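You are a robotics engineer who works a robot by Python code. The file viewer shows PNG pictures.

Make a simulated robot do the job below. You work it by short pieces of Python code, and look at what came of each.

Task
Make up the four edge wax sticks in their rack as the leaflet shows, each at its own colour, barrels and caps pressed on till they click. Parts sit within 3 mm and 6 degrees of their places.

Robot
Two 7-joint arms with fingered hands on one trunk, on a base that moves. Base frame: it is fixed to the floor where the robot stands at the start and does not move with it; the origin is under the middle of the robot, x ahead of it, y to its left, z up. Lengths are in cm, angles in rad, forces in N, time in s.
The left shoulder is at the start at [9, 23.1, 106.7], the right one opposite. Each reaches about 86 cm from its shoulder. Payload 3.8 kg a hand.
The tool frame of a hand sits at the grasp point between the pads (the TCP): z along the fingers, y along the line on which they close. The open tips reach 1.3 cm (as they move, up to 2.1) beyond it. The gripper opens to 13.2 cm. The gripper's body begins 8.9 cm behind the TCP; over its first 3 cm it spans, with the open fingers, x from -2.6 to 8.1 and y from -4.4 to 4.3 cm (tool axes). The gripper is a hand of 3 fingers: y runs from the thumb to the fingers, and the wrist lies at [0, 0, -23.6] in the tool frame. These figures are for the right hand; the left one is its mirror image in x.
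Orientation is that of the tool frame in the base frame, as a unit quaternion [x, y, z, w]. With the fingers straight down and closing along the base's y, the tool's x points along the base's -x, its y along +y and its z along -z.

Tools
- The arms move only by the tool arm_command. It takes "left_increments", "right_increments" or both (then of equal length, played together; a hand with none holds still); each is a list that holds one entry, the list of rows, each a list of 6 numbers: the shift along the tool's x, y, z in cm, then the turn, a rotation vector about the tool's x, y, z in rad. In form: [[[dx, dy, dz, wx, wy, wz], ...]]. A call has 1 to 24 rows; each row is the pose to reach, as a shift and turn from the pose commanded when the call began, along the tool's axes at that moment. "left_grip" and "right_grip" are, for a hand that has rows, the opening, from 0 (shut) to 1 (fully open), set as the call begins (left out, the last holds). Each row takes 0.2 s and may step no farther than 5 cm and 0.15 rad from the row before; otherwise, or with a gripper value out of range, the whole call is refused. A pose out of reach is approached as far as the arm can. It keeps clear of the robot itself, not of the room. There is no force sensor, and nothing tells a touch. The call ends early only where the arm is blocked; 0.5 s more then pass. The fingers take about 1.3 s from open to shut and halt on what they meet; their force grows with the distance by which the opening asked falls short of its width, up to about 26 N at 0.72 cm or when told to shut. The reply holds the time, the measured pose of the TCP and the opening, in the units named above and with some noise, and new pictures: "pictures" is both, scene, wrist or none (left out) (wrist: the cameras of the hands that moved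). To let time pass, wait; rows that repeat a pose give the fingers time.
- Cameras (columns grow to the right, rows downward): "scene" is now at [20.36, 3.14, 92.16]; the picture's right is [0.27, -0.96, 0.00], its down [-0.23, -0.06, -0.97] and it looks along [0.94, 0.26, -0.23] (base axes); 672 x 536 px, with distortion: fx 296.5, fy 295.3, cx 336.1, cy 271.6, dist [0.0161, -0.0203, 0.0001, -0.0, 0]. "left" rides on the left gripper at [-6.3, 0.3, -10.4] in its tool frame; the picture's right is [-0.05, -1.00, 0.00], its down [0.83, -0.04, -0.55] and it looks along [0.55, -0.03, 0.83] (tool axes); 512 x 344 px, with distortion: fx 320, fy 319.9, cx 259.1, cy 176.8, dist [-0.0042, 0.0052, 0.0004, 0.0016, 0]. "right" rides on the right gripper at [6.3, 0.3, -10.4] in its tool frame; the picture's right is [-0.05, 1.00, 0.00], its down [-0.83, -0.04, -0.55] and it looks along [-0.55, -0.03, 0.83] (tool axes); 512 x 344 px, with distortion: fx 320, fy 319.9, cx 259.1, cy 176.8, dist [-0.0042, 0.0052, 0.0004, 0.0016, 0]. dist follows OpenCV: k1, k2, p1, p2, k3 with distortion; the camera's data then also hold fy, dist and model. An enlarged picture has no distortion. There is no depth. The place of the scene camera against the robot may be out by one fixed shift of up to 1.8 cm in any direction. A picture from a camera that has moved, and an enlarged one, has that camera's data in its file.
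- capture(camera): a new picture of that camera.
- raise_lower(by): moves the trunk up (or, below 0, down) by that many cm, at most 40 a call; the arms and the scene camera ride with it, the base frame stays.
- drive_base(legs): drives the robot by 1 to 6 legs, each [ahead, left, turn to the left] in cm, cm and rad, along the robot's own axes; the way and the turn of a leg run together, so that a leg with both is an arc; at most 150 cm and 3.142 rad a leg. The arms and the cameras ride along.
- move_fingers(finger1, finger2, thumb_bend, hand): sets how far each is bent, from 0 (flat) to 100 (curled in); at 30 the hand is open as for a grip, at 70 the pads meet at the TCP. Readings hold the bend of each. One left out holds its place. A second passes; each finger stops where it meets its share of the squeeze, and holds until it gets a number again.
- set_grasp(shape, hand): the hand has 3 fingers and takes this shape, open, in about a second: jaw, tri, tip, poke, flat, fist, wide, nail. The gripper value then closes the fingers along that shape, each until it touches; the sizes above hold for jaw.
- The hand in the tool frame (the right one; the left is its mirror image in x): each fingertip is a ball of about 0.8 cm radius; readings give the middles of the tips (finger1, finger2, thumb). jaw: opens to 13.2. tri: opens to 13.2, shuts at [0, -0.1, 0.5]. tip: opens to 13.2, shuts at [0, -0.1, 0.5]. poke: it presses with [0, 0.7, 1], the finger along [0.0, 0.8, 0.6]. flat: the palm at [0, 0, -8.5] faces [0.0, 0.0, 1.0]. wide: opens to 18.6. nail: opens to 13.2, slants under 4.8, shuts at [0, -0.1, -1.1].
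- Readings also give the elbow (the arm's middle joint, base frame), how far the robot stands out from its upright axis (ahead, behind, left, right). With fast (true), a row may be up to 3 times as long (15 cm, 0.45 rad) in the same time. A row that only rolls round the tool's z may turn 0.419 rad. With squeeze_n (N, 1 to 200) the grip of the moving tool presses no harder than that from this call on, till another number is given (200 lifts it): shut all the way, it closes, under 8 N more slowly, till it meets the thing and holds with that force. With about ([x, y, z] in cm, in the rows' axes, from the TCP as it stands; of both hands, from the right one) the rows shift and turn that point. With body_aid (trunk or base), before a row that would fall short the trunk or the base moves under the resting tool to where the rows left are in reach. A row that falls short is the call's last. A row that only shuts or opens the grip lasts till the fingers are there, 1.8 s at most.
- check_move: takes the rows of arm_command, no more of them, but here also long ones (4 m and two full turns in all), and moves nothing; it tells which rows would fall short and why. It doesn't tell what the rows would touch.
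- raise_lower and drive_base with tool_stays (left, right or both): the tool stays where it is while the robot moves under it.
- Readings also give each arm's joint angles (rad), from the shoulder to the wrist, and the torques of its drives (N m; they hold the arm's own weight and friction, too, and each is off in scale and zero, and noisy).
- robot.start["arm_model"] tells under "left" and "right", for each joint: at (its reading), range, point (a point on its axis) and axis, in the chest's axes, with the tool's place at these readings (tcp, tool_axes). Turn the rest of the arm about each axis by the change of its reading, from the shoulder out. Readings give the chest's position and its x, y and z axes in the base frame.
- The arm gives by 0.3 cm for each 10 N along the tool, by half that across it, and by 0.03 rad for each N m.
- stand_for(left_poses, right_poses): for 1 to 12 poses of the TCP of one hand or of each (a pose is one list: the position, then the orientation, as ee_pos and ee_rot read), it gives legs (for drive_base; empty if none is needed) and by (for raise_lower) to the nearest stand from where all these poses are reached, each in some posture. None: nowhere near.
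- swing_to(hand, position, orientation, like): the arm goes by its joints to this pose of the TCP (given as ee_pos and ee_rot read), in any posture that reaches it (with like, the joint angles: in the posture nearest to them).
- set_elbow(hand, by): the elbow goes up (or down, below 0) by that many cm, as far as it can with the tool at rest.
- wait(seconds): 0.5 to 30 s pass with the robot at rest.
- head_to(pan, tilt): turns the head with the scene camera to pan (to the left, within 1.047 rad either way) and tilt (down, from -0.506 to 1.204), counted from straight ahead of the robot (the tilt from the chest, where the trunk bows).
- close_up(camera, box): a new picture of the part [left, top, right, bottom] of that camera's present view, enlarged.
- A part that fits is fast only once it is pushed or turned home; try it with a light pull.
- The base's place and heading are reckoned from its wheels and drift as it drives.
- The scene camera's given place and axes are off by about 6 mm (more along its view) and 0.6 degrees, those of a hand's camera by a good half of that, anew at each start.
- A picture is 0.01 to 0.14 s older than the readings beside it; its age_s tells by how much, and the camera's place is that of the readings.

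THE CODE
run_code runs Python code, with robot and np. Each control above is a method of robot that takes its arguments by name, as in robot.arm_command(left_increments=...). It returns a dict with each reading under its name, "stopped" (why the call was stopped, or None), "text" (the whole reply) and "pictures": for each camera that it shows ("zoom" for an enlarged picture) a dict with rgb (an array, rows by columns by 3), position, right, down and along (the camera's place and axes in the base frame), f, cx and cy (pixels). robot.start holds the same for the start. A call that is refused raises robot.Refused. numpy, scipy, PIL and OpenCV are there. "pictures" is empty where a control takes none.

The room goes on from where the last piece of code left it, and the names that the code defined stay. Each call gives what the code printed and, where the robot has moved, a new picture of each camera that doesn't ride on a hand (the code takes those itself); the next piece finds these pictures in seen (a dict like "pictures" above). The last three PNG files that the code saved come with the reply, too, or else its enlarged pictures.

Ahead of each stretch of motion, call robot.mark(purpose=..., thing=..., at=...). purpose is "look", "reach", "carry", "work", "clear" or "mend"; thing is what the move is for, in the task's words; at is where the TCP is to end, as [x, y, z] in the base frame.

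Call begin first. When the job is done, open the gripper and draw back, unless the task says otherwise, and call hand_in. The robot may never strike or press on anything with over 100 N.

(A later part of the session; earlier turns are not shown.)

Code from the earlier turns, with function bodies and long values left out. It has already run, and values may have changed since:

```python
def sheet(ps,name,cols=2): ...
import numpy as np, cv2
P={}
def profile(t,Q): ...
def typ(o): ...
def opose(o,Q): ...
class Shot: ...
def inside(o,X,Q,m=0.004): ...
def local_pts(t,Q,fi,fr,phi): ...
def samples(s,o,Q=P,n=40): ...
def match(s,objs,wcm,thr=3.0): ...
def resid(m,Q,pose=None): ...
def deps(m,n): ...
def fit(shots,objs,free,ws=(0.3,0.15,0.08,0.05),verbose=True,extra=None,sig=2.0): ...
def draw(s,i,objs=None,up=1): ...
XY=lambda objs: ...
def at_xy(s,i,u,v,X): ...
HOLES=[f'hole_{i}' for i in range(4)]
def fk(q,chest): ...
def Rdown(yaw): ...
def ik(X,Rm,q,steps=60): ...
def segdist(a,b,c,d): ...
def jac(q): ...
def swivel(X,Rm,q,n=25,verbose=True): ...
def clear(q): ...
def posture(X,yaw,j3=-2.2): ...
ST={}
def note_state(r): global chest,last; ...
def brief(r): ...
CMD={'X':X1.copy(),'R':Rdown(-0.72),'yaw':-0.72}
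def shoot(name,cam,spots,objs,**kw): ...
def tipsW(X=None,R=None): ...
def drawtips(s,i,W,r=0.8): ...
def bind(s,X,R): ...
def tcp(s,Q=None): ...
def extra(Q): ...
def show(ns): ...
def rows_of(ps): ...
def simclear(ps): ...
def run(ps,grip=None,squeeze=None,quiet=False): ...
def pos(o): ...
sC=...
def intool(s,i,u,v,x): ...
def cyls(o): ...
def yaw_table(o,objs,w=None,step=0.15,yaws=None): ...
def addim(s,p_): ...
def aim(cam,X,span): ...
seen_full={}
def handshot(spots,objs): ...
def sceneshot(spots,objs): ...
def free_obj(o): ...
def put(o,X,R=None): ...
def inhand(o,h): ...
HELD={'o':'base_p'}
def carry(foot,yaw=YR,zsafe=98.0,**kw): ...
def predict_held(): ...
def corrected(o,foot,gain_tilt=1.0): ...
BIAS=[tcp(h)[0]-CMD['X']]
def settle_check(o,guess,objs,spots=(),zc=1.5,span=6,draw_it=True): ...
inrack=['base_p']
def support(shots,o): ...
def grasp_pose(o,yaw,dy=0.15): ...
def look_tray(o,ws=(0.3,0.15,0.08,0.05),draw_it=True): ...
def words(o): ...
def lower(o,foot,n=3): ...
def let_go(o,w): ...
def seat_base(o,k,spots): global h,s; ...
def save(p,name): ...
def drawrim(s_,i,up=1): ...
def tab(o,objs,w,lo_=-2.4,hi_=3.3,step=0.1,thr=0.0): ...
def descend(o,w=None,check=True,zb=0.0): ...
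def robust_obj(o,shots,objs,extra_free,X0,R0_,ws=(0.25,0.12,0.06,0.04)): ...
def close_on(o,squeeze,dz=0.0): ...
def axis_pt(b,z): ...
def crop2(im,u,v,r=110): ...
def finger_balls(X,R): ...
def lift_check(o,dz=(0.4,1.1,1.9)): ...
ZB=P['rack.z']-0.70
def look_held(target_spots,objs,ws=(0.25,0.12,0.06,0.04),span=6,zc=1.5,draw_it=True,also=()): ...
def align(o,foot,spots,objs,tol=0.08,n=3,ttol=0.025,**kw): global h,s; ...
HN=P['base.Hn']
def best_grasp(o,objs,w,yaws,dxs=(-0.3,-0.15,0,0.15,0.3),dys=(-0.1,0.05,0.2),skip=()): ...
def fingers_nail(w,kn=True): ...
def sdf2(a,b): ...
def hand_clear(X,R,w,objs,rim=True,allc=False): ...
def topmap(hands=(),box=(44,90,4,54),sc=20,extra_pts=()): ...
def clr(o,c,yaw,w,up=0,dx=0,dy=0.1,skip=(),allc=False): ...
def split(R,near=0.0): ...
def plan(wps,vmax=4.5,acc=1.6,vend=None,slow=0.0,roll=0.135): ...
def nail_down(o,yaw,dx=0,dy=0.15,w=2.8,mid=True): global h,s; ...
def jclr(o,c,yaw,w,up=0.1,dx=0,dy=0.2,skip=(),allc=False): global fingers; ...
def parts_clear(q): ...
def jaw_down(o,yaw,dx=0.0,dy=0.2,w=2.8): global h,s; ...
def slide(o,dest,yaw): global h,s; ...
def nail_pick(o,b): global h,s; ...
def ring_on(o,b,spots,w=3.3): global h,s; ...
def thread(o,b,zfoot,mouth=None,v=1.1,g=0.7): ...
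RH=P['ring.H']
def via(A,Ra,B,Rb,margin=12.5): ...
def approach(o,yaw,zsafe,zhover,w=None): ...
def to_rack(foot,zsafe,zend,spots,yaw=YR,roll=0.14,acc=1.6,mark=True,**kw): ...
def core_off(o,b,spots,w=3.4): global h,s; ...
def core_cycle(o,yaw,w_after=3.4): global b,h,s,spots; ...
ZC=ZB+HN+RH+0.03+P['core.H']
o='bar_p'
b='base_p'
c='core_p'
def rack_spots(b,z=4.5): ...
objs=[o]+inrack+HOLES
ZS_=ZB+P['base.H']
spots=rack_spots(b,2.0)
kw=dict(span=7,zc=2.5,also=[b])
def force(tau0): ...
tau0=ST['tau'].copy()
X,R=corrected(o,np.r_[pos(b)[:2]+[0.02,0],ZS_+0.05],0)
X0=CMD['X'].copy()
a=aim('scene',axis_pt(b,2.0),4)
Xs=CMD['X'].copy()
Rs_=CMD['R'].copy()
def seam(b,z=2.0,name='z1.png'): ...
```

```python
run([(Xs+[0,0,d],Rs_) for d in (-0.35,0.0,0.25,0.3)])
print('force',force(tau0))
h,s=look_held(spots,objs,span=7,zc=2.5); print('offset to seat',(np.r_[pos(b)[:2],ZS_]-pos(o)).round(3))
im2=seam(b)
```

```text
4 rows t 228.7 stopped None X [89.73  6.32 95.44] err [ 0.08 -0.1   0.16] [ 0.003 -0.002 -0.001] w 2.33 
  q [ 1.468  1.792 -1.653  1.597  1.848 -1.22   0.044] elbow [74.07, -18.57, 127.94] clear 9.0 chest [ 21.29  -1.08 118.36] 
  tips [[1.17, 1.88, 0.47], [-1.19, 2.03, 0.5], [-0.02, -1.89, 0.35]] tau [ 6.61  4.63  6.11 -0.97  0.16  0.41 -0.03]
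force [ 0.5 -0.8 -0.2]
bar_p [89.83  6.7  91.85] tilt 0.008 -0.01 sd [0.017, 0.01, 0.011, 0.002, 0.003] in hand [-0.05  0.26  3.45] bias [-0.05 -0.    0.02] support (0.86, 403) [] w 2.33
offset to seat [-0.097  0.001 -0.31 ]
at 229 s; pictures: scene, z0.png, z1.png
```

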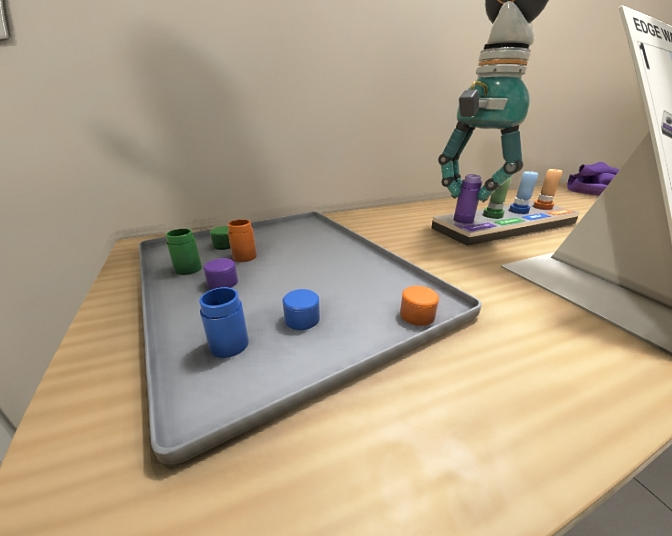

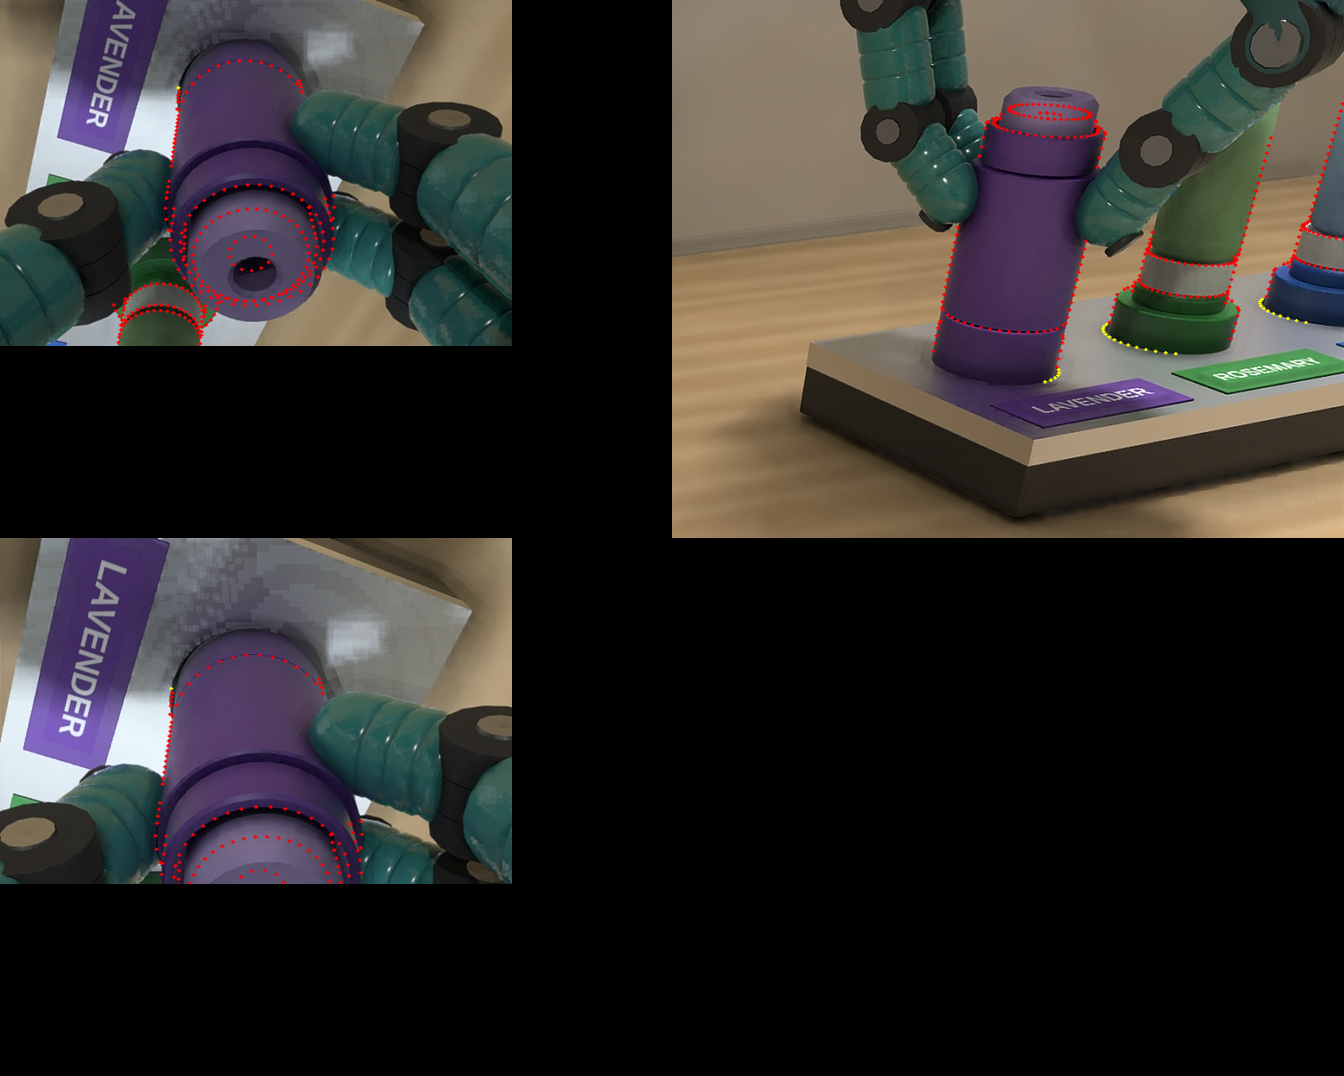

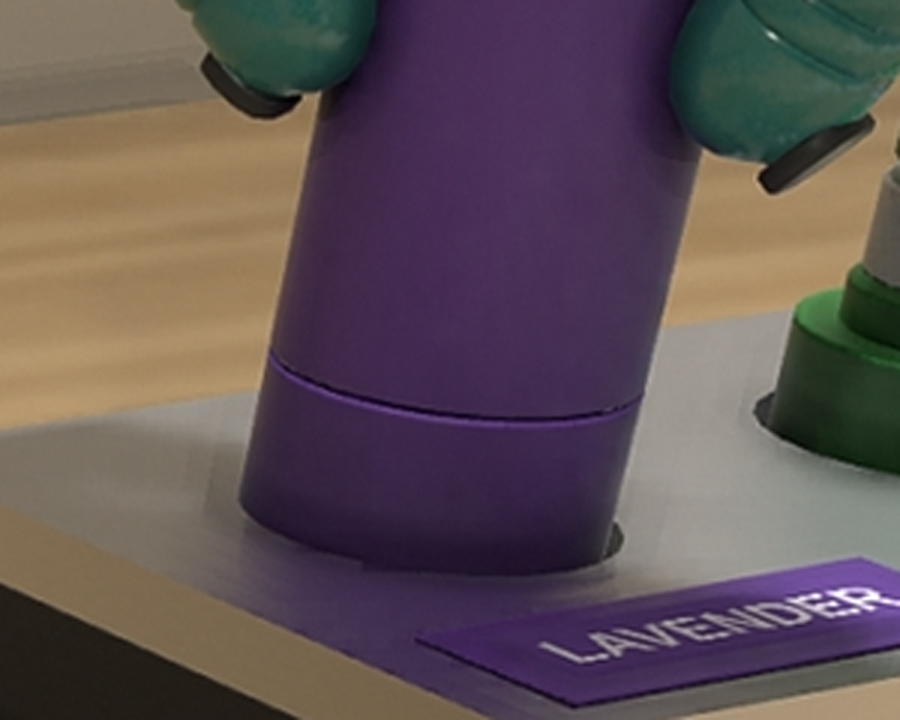

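```python
ZS_=91.44; P['base.H']=1.70; P['base.c']=0.06
def set_back(o,b,z_seat,spots,w,zc=2.5):
    global h,s
    dz=pos(o)[2]-z_seat
    run([(CMD['X']-[0,0,dz*t],CMD['R']) for t in (0.6,1.05)],quiet=True)
    let_go(o,w)
    h,s=settle_check(o,np.r_[pos(o)[:2],z_seat],[o]+inrack+HOLES,spots,zc=zc,span=7); inrack.append(o); sheet([draw(h,0),draw(s,0)],'z2.png')
    c_=pos(o).copy()
    if typ(o)=='bar':
        put(b,[c_[0],c_[1],ZB]); k='core_'+o[-1]; put(k,[c_[0],c_[1],pos(k)[2]])
    assert abs(c_[2]-z_seat)<0.1
set_back(o,b,ZS_,spots,4.3)
def barrel_to_core(o,yaw):
    global h,s,b,c,spots,objs
    h,s=approach(o,yaw,99.6,96.0)
    h,s=descend(o); h,s=close_on(o,20)
    b='base_'+o[-1]; c='core_'+o[-1]
    spots=rack_spots(b); kw=dict(span=7,zc=2.5,also=[b,c]); objs=[o]+inrack+HOLES
    h,s=to_rack(np.r_[pos(c)[:2],ZC+0.75],101.9,ZS_,spots,**kw); print('offset',(np.r_[pos(c)[:2],ZC]-pos(o)).round(3))
    assert align(o,lambda:np.r_[pos(c)[:2],ZC+0.35],spots,objs,tol=0.12,ttol=0.018,**kw)
    thread(o,b,ZB+HN+RH+0.35,mouth=ZC,v=1.2)
    spots=rack_spots(b,2.0)
    h,s=look_held(spots,objs,span=7,zc=2.5,also=[b]); off=np.r_[pos(b)[:2],ZS_]-pos(o); print('offset to seat',off.round(3))
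    assert np.linalg.norm(off[:2])<0.25 and off[2]>-2.1
barrel_to_core('bar_g',0.2); o='bar_g'
```

```text
fit: n 1656 median |r| px 0.32 inliers 0.92
bar_p [89.81  6.72 91.42] vs guess [-0.03  0.02 -0.02] tilt 0.0 0.007
sim (np.float64(9.6), array([ 1.69,  0.82, -1.52,  1.21,  1.77, -1.42,  0.  ]), np.float64(0.0)) 14 (1.5874399299301285, 'bar_g')
14 rows t 233.9 stopped None X [66.05 41.28 95.9 ] err [ 0.05 -0.01 -0.1 ] [-0.002 -0.002 -0.004] w 4.28 
  q [ 1.714  0.819 -1.573  1.199  1.81  -1.393 -0.005] elbow [68.6, 11.94, 124.09] clear 14.0 chest [ 21.51  -0.93 118.2 ] 
  tips [[1.2, 2.9, 0.51], [-1.21, 3.07, 0.46], [-0.02, -3.12, 0.43]] tau [15.81  4.47  5.57 -0.41 -0.08  0.28  0.03]
bar_g moved [0.01 0.01] support (0.95, 360) bias [-0.02 -0.06 -0.13] in tool [-0.04  0.26  7.32]
5 rows t 235.2 stopped None X [66.08 41.34 91.97] err [ 0.05  0.   -0.11] [ 0.     0.    -0.004] w 4.28 
  q [ 1.651  0.794 -1.578  1.187  1.772 -1.337 -0.003] elbow [68.49, 12.24, 122.01] clear 12.9 chest [ 21.49  -0.94 118.2 ] 
  tips [[1.2, 2.9, 0.51], [-1.21, 3.07, 0.46], [-0.02, -3.12, 0.43]] tau [15.54  4.76  5.27 -0.24 -0.07  0.27  0.02]
bar_g moved [-0.    0.01] support (0.96, 382) bias [ 0.07 -0.1  -0.03] in tool [0.07 0.27 3.51]
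1 rows t 236.5 stopped None X [66.11 41.34 91.99] err [ 0.08  0.   -0.09] [ 0.    -0.002 -0.004] w 2.31 
  q [ 1.651  0.794 -1.578  1.187  1.772 -1.337 -0.003] elbow [68.49, 12.24, 122.01] clear 12.9 chest [ 21.5   -0.93 118.2 ] 
  tips [[1.18, 2.02, 0.57], [-1.16, 1.93, 0.56], [-0.08, -1.96, 0.38]] tau [15.44  4.67  5.36 -0.33 -0.01  0.21  0.01]
held bar_g shift [ 0.07 -0.13  0.02] tilt -0.016 -0.007 in hand [0.06 0.15 3.48] support (0.95, 299)
sim (np.float64(12.8), array([ 1.59,  1.89, -1.66,  1.44,  1.9 , -1.41, -0.17]), np.float64(0.0)) 16
16 rows t 240.2 stopped None X [ 93.91   1.33 101.5 ] err [0.14 0.04 0.04] [ 0.002 -0.007  0.003] w 2.32 
  q [ 1.513  1.887 -1.583  1.438  1.899 -1.401 -0.173] elbow [72.93, -20.3, 128.59] clear 12.7 chest [ 21.5   -0.91 118.19] 
  tips [[1.18, 2.02, 0.57], [-1.23, 1.88, 0.53], [-0.08, -1.96, 0.38]] tau [ 5.35  3.54  5.7  -0.87 -0.09  0.26  0.03]
bar_g [93.88  1.48 98.02] tilt -0.004 -0.0 sd [0.013, 0.008, 0.006, 0.002, 0.002] in hand [0.04 0.18 3.42] bias [ 0.01 -0.04 -0.01] support (0.98, 387) [('base_g', [93.81, 1.57]), ('core_g', [93.78, 1.52])] w 2.32
offset [-0.101  0.035 -0.796]
bar_g [93.78  1.6  93.25] tilt -0.005 -0.0 sd [0.012, 0.008, 0.006, 0.002, 0.002] in hand [0.05 0.19 3.42] bias [-0.03  0.02  0.06] support (0.99, 477) [('base_g', [93.82, 1.57])] w 2.32
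offset to seat [ 0.036 -0.028 -1.806]
at 242 s; pictures: scene, z2.png, z1.png, z0.png
```

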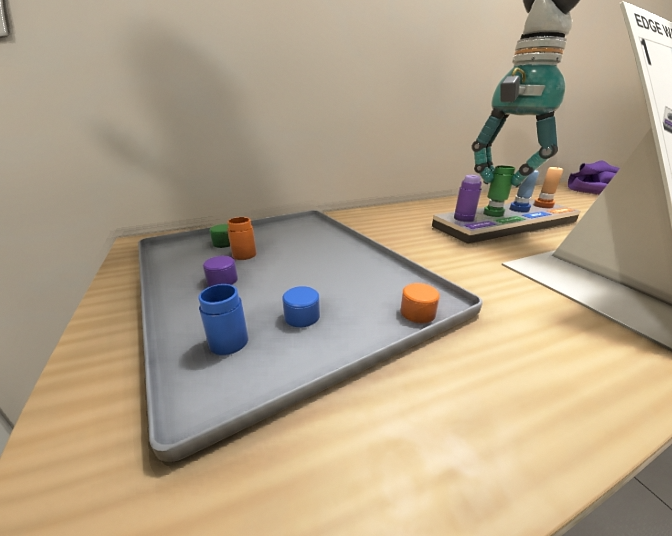

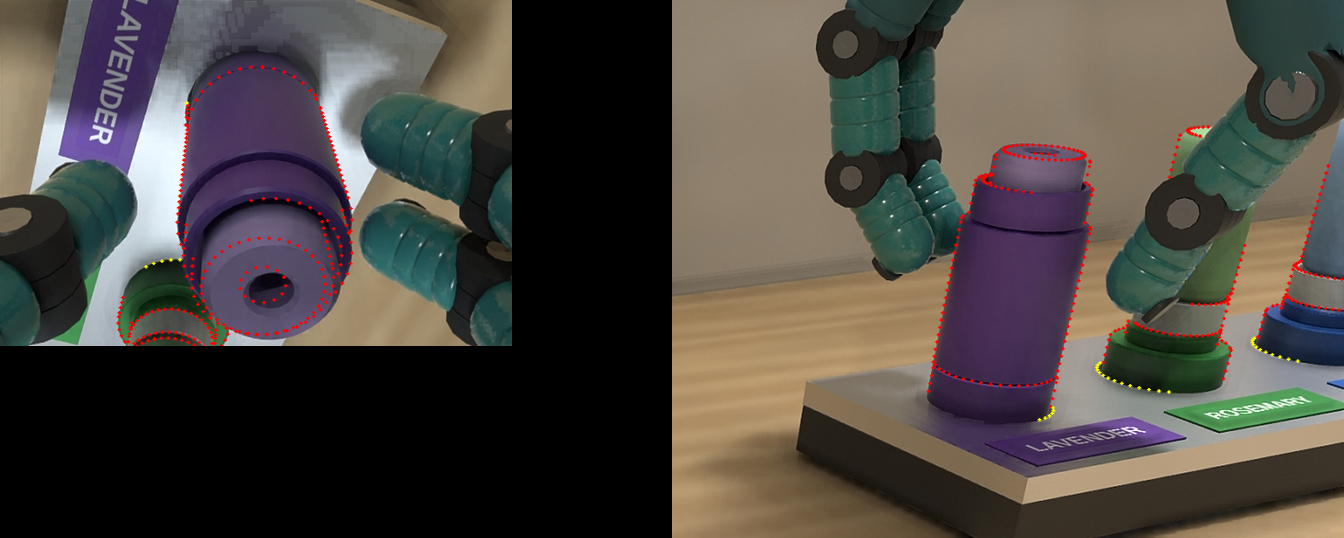

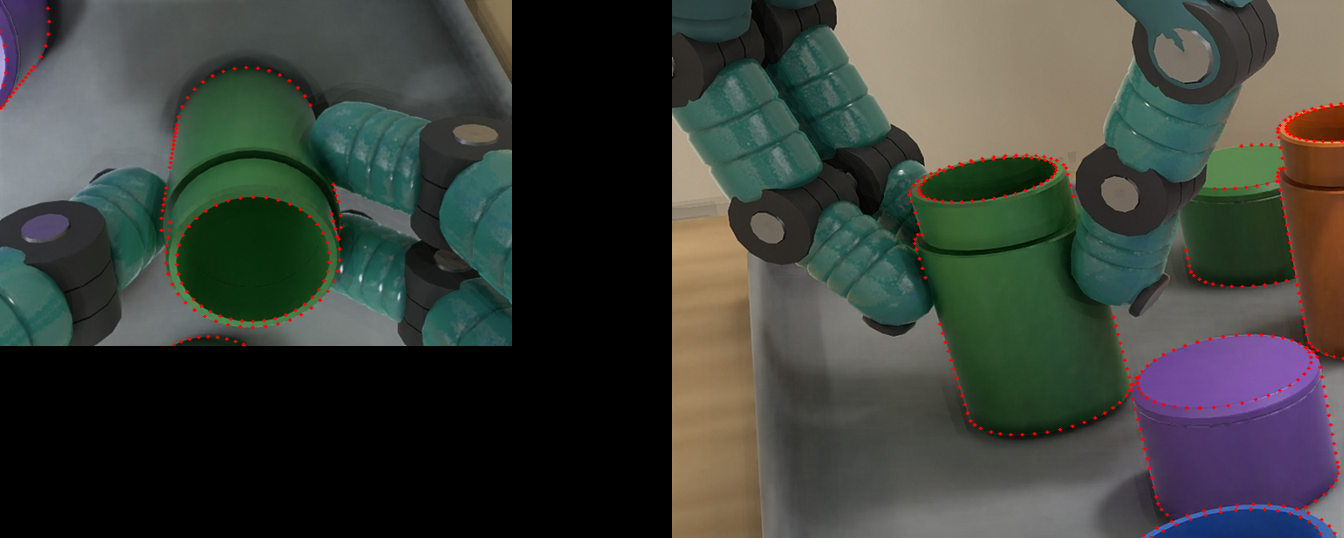

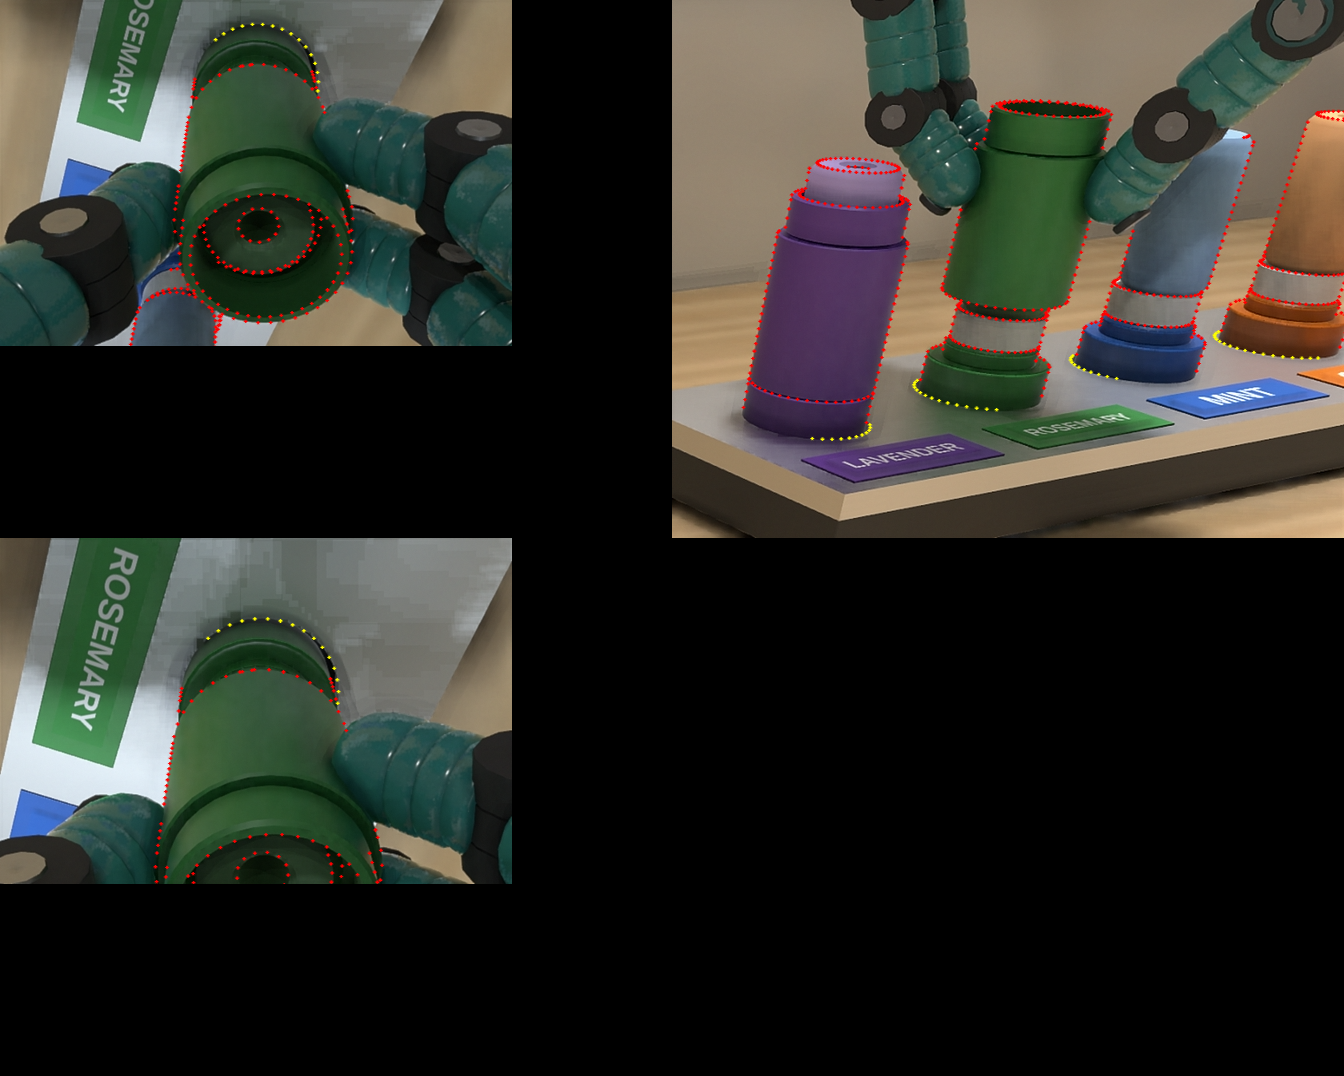

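```python
def press_pull(o,b,under,z_seat,over=0.75,zc=2.5,span=7,zseam=2.0):
    global h,s,tau0
    tau0=ST['tau'].copy()
    X,R=corrected(o,np.r_[pos(under)[:2],z_seat],0); X0=CMD['X'].copy(); L=X0[2]-X[2]
    xy_=X0[:2]+0.8*(X[:2]-X0[:2]); X=np.r_[xy_,X[2]]
    robot.mark(purpose='work',thing=words(o),at=[float(v) for v in X])
    n=int(np.ceil((L+over-0.2)/0.45)); d=list(np.linspace(0.2,L+over,n+1))+[L+over]
    run([(np.r_[xy_,X0[2]-k],R) for k in d],squeeze=26,quiet=True); F=force(tau0)
    HELD['t0']=HELD['t'].copy(); BIAS[0]=ST['X']-CMD['X']
    h,s=look_held(spots,objs,span=span,zc=zc); off=np.r_[pos(under)[:2],z_seat]-pos(o)
    print('pressed: force',F,'offset to seat',off.round(3),parts_clear(ST['q'])); im1=seam(b,zseam)
    assert off[2]>-0.12, 'not home'
    slip=HELD['t0'][2]-HELD['t'][2]-0.1
    run([(X+[0,0,k-max(slip,0)],R) for k in (-0.35,0.0,0.28,0.33)],quiet=True); BIAS[0]=ST['X']-CMD['X']
    h,s=look_held(spots,objs,span=span,zc=zc); print('pulled: force',force(tau0),'rise',round(pos(o)[2]-z_seat,2)); im2=seam(b,zseam)
    sheet([im1,im2],'z1.png')
press_pull(o,b,b,ZS_)
```

```text
bar_g [93.84  1.74 91.38] tilt 0.001 0.004 sd [0.018, 0.01, 0.011, 0.003, 0.003] in hand [0.06 0.18 3.29] bias [0.02 0.16 0.62] support (0.92, 311) [] w 2.38
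pressed: force [ 0.5 -1.4 13.8] offset to seat [-0.018 -0.165  0.06 ] [np.float64(8.7), np.float64(20.4), np.float64(17.8)]
bar_g [93.77  1.59 91.65] tilt 0.002 -0.0 sd [0.019, 0.011, 0.01, 0.002, 0.003] in hand [0.04 0.2  3.39] bias [-0.07  0.02 -0.06] support (0.91, 364) [] w 2.36
pulled: force [ 0.1  0.4 -1. ] rise 0.21
at 245 s; pictures: scene, z0.png, z1.png
```

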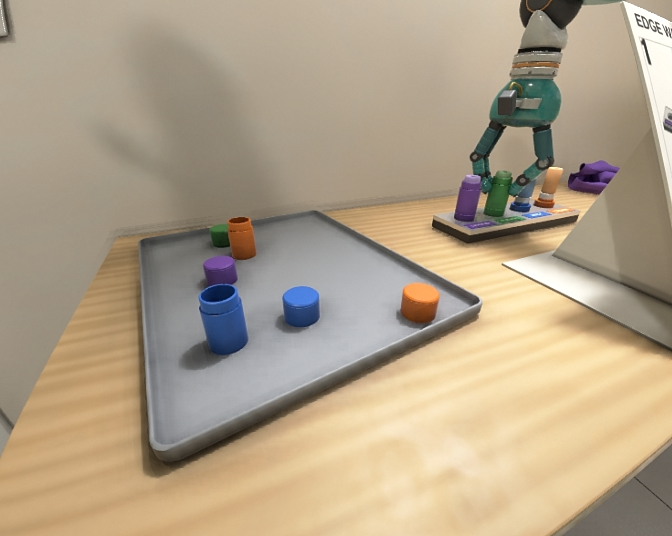

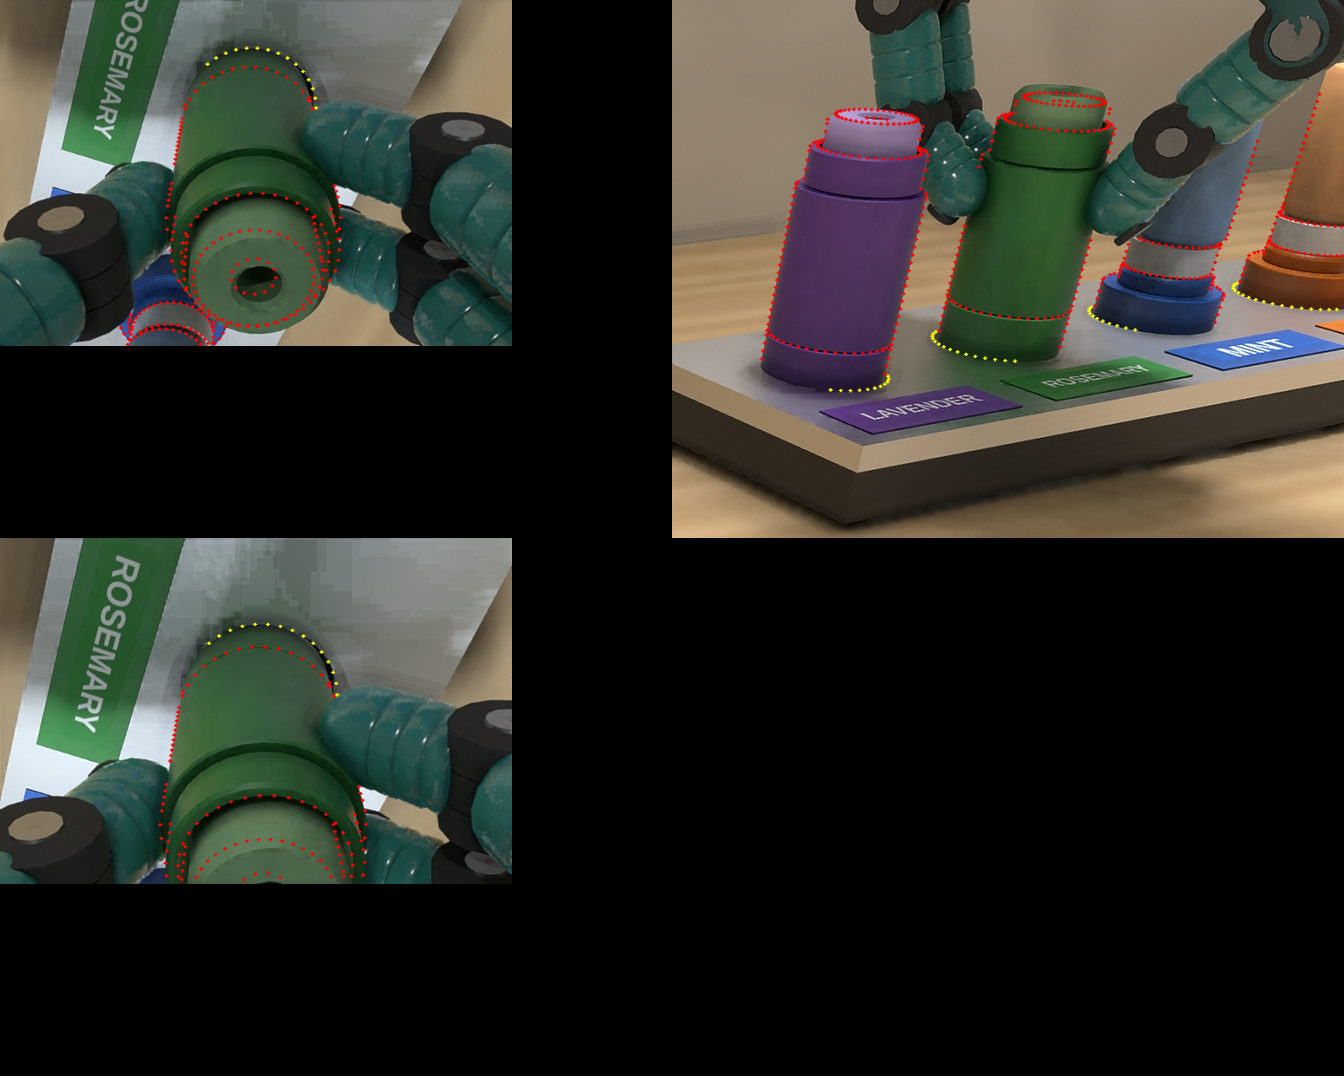

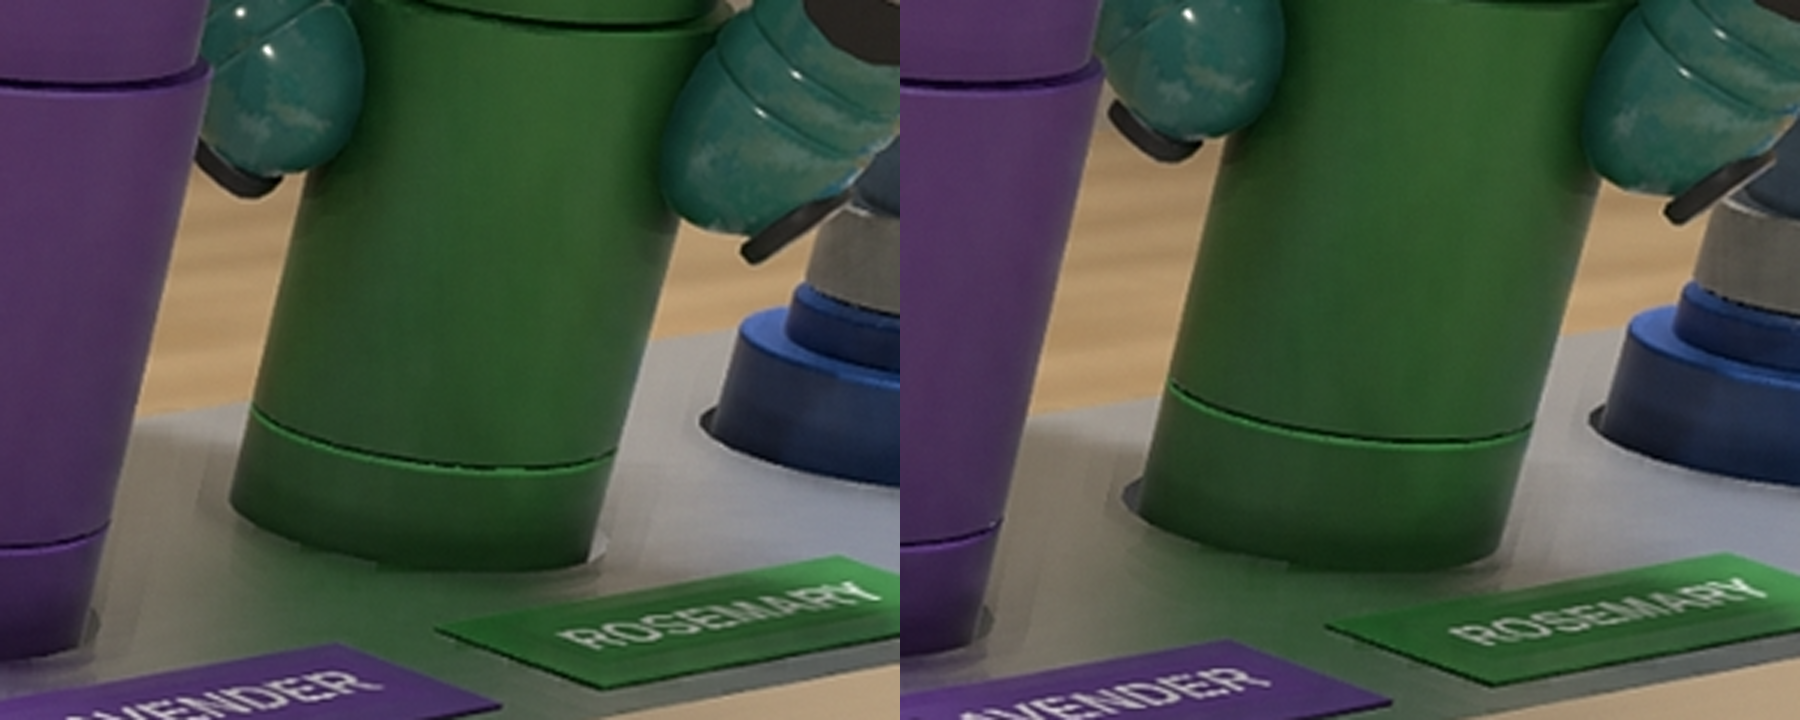

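```python
set_back(o,b,ZS_,spots,4.3)
print(inrack, ST['w'], CMD['X'])
```

```text
fit: n 1826 median |r| px 0.39 inliers 0.9
bar_g [93.75  1.73 91.42] vs guess [-0.02  0.14 -0.02] tilt 0.001 0.008
['base_p', 'base_g', 'base_b', 'base_o', 'ring_D', 'ring_A', 'ring_C', 'ring_B', 'core_o', 'core_b', 'core_g', 'core_p', 'bar_p', 'bar_g'] 4.32 [93.75488079  1.32531152 94.87946022]
at 247 s; pictures: scene, z0.png, z2.png
```

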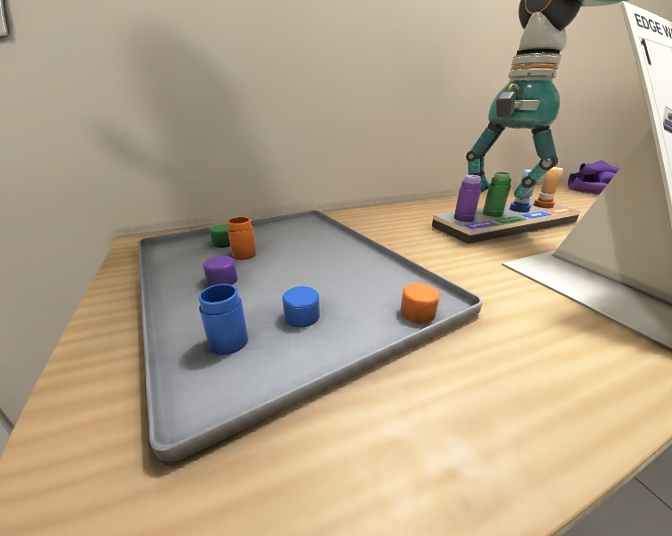

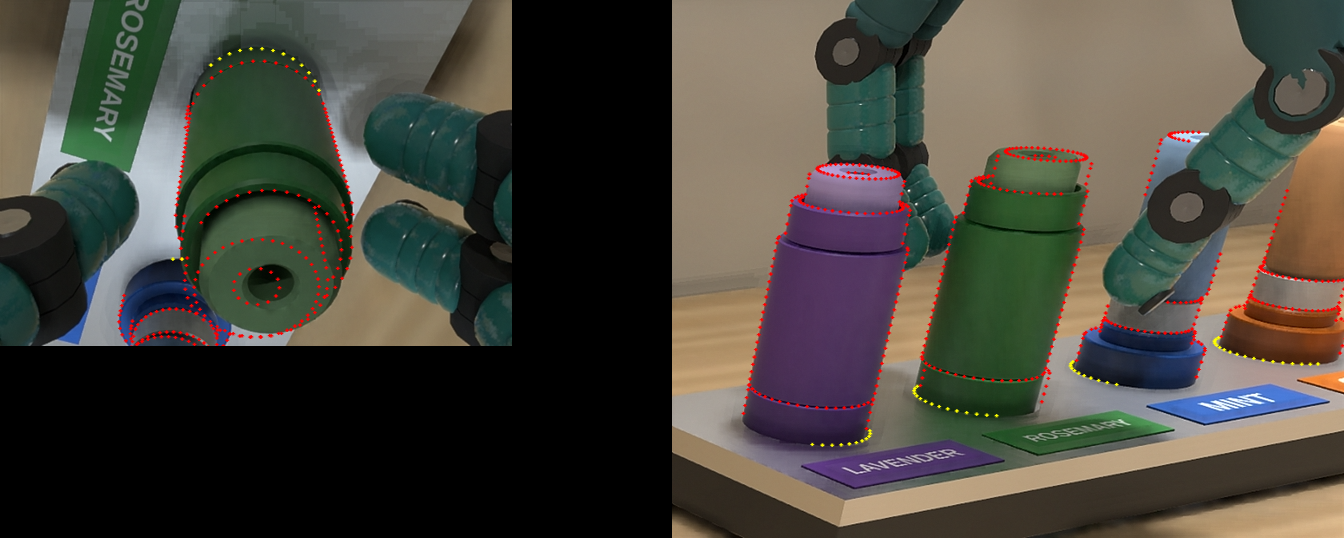

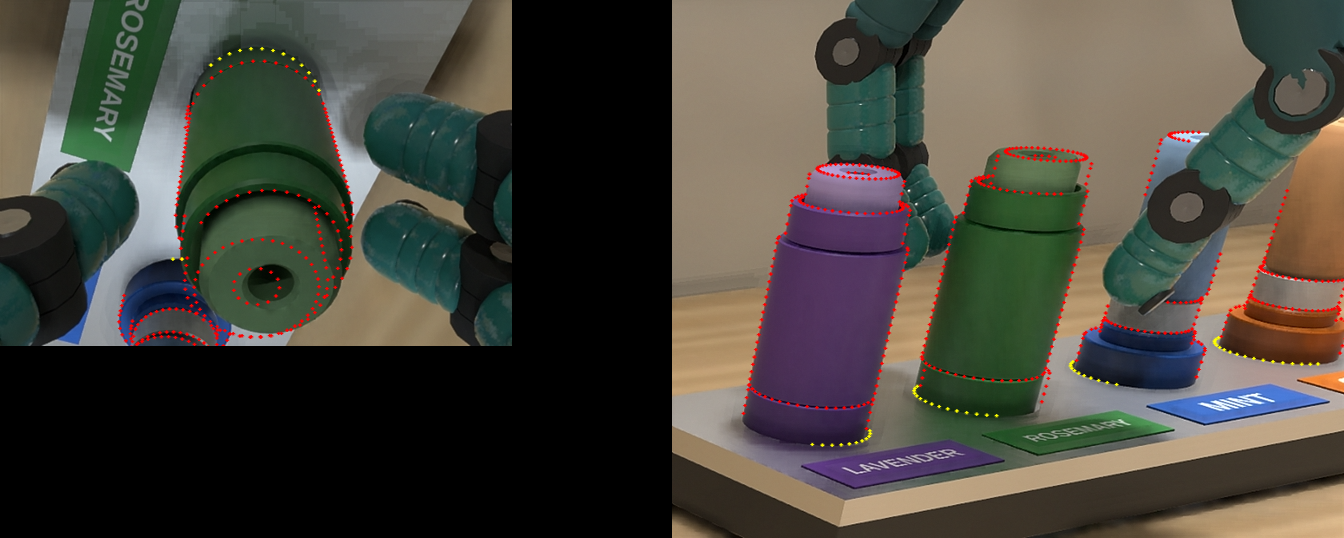

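```python
barrel_to_core('bar_b',-0.3)
```

```text
sim (np.float64(9.5), array([ 1.68,  1.07, -1.47,  2.  ,  1.68, -1.37,  1.06]), np.float64(0.0)) 15 (1.5039816874216487, 'core_p')
15 rows t 250.4 stopped None X [54.98 28.51 95.93] err [-0.03  0.13 -0.07] [-0.002 -0.002 -0.003] w 4.33 
  q [ 1.677  1.058 -1.48   1.991  1.681 -1.368  1.063] elbow [72.85, 5.15, 125.47] clear 11.1 chest [ 21.29  -0.96 118.16] 
  tips [[1.21, 2.85, 0.47], [-1.21, 3.04, 0.38], [-0.02, -3.03, 0.37]] tau [11.57  3.75  6.03  0.27 -0.09  0.28 -0.04]
bar_b moved [-0.01  0.01] support (0.99, 288) bias [-0.09  0.02 -0.08] in tool [-0.08  0.21  7.37]
5 rows t 251.6 stopped None X [54.92 28.54 92.13] err [-0.15  0.16  0.07] [-0.002 -0.002 -0.003] w 4.33 
  q [ 1.609  1.028 -1.511  1.983  1.599 -1.318  1.077] elbow [72.91, 5.64, 123.0] clear 9.5 chest [ 21.3   -0.94 118.16] 
  tips [[1.21, 2.85, 0.47], [-1.21, 3.04, 0.38], [-0.02, -3.03, 0.37]] tau [11.78  3.34  5.77  0.12 -0.09  0.26  0.01]
bar_b moved [ 0. -0.] support (0.99, 297) bias [-0.1   0.02  0.05] in tool [-0.05  0.2   3.56]
1 rows t 252.9 stopped None X [54.94 28.52 92.14] err [-0.13  0.14  0.08] [-0.002 -0.002 -0.003] w 2.44 
  q [ 1.609  1.028 -1.511  1.983  1.599 -1.318  1.077] elbow [72.91, 5.64, 123.0] clear 9.5 chest [ 21.3   -0.94 118.16] 
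  tips [[1.2, 1.96, 0.43], [-1.24, 1.94, 0.44], [0.03, -2.06, 0.4]] tau [12.12  3.58  5.75  0.43 -0.05  0.19  0.01]
held bar_b shift [-0.01 -0.06 -0.01] tilt -0.004 0.006 in hand [-0.04  0.15  3.55] support (0.99, 265)
sim (np.float64(9.9), array([ 1.45,  1.89, -1.57,  1.26,  1.93, -1.43, -0.37]), np.float64(0.0)) 17
17 rows t 256.7 stopped None X [ 97.67  -3.49 101.6 ] err [0.02 0.1  0.07] [-0.003  0.002 -0.001] w 2.42 
  q [ 1.321  1.873 -1.445  1.241  1.932 -1.436 -0.363] elbow [73.05, -20.52, 127.91] clear 12.4 chest [ 21.28  -1.   118.38] 
  tips [[1.23, 1.81, 0.5], [-1.24, 1.94, 0.44], [0.06, -1.94, 0.31]] tau [ 5.25  6.11  5.32 -0.98 -0.12  0.27  0.02]
bar_b [97.77 -3.26 98.09] tilt -0.021 0.002 sd [0.013, 0.009, 0.007, 0.002, 0.002] in hand [-0.07  0.19  3.49] bias [-0.06  0.21  0.05] support (0.96, 370) [('base_b', [97.79, -3.39]), ('core_b', [97.78, -3.47])] w 2.42
offset [ 0.009 -0.219 -0.859]
bar_b [97.88 -3.48 97.57] tilt 0.0 -0.0 sd [0.013, 0.009, 0.007, 0.002, 0.002] in hand [-0.07  0.18  3.49] bias [0.04 0.21 0.05] support (0.97, 373) [('base_b', [97.79, -3.39]), ('core_b', [97.77, -3.47])] w 2.42
  offset [-0.112  0.008  0.007]
bar_b [97.7  -3.54 93.2 ] tilt 0.0 0.0 sd [0.012, 0.009, 0.007, 0.002, 0.002] in hand [-0.06  0.19  3.48] bias [-0.06  0.08  0.07] support (0.97, 452) [('base_b', [97.78, -3.4])] w 2.42
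offset to seat [ 0.08   0.143 -1.763]
at 259 s; pictures: scene, z1.png, z0.png
```

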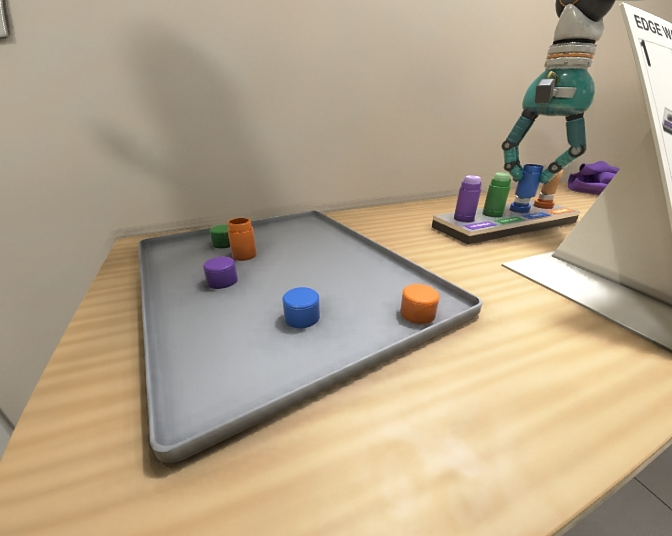

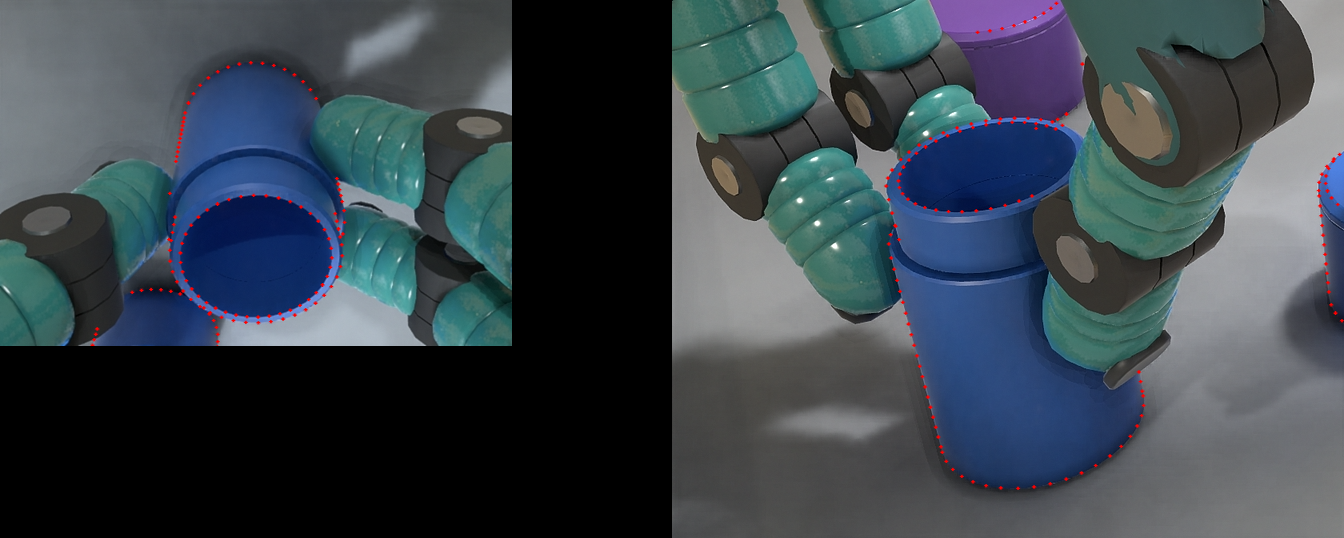

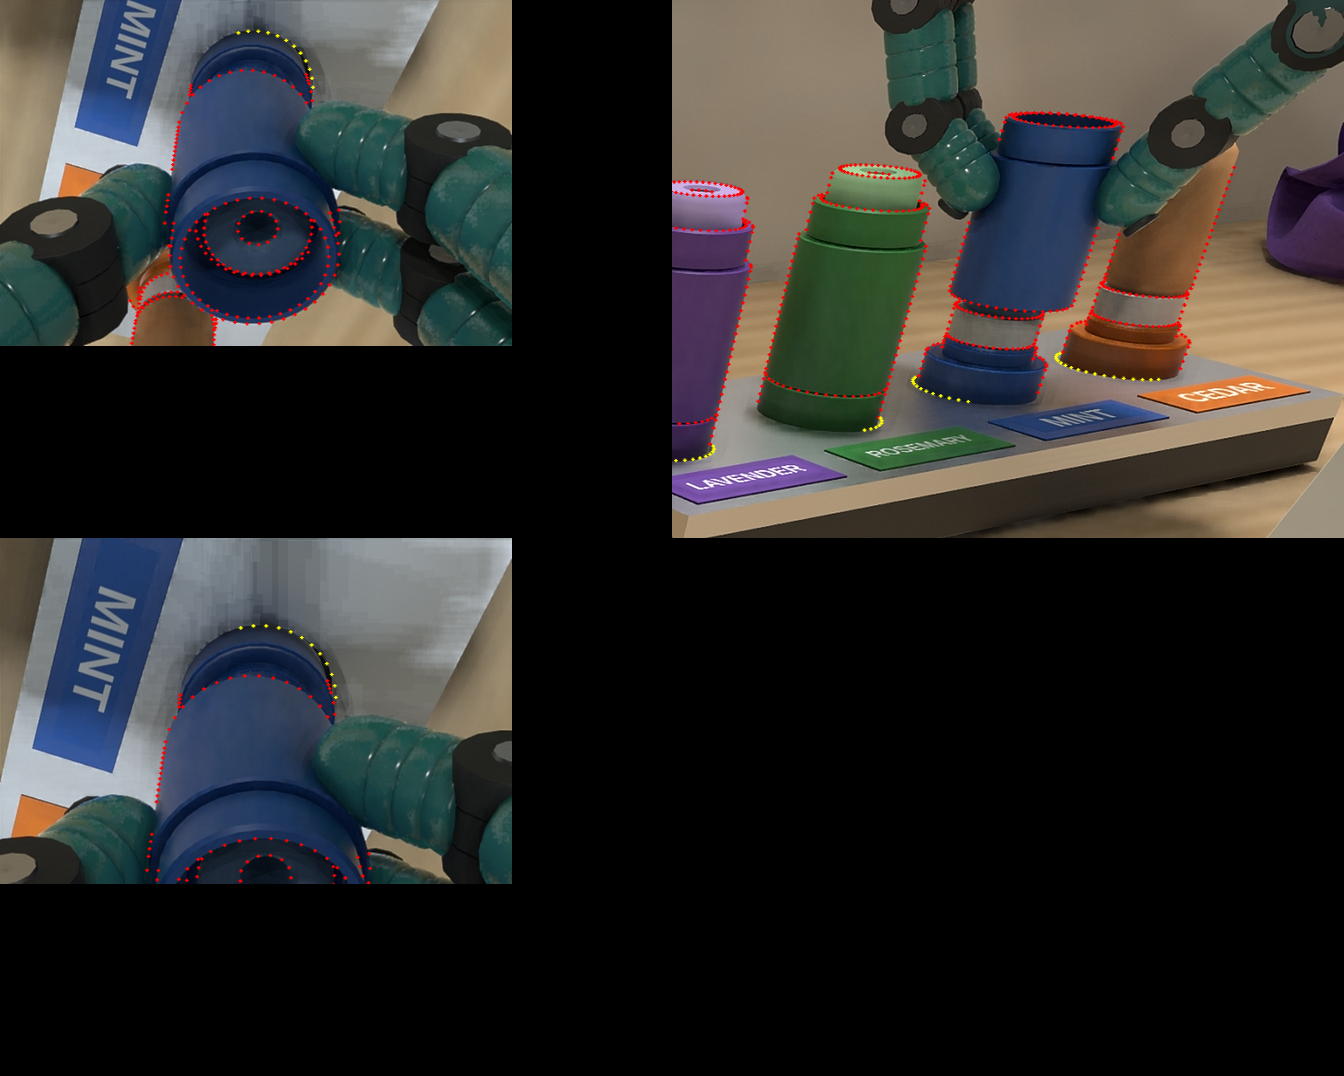

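```python
o='bar_b'; press_pull(o,b,b,ZS_)
```

```text
bar_b [97.75 -3.37 91.38] tilt 0.006 0.008 sd [0.016, 0.01, 0.009, 0.002, 0.003] in hand [-0.    0.17  3.36] bias [-0.04  0.1   0.63] support (0.97, 321) [] w 2.49
pressed: force [-0.2 -0.2 14. ] offset to seat [ 0.033 -0.027  0.06 ] [np.float64(8.3), np.float64(20.5), np.float64(17.7)]
bar_b [97.76 -3.38 91.71] tilt 0.001 -0.003 sd [0.016, 0.01, 0.009, 0.002, 0.003] in hand [-0.05  0.19  3.46] bias [-0.06  0.11  0.01] support (0.95, 348) [] w 2.48
pulled: force [ 0.2  0.9 -1.3] rise 0.27
at 262 s; pictures: scene, z0.png, z1.png
```

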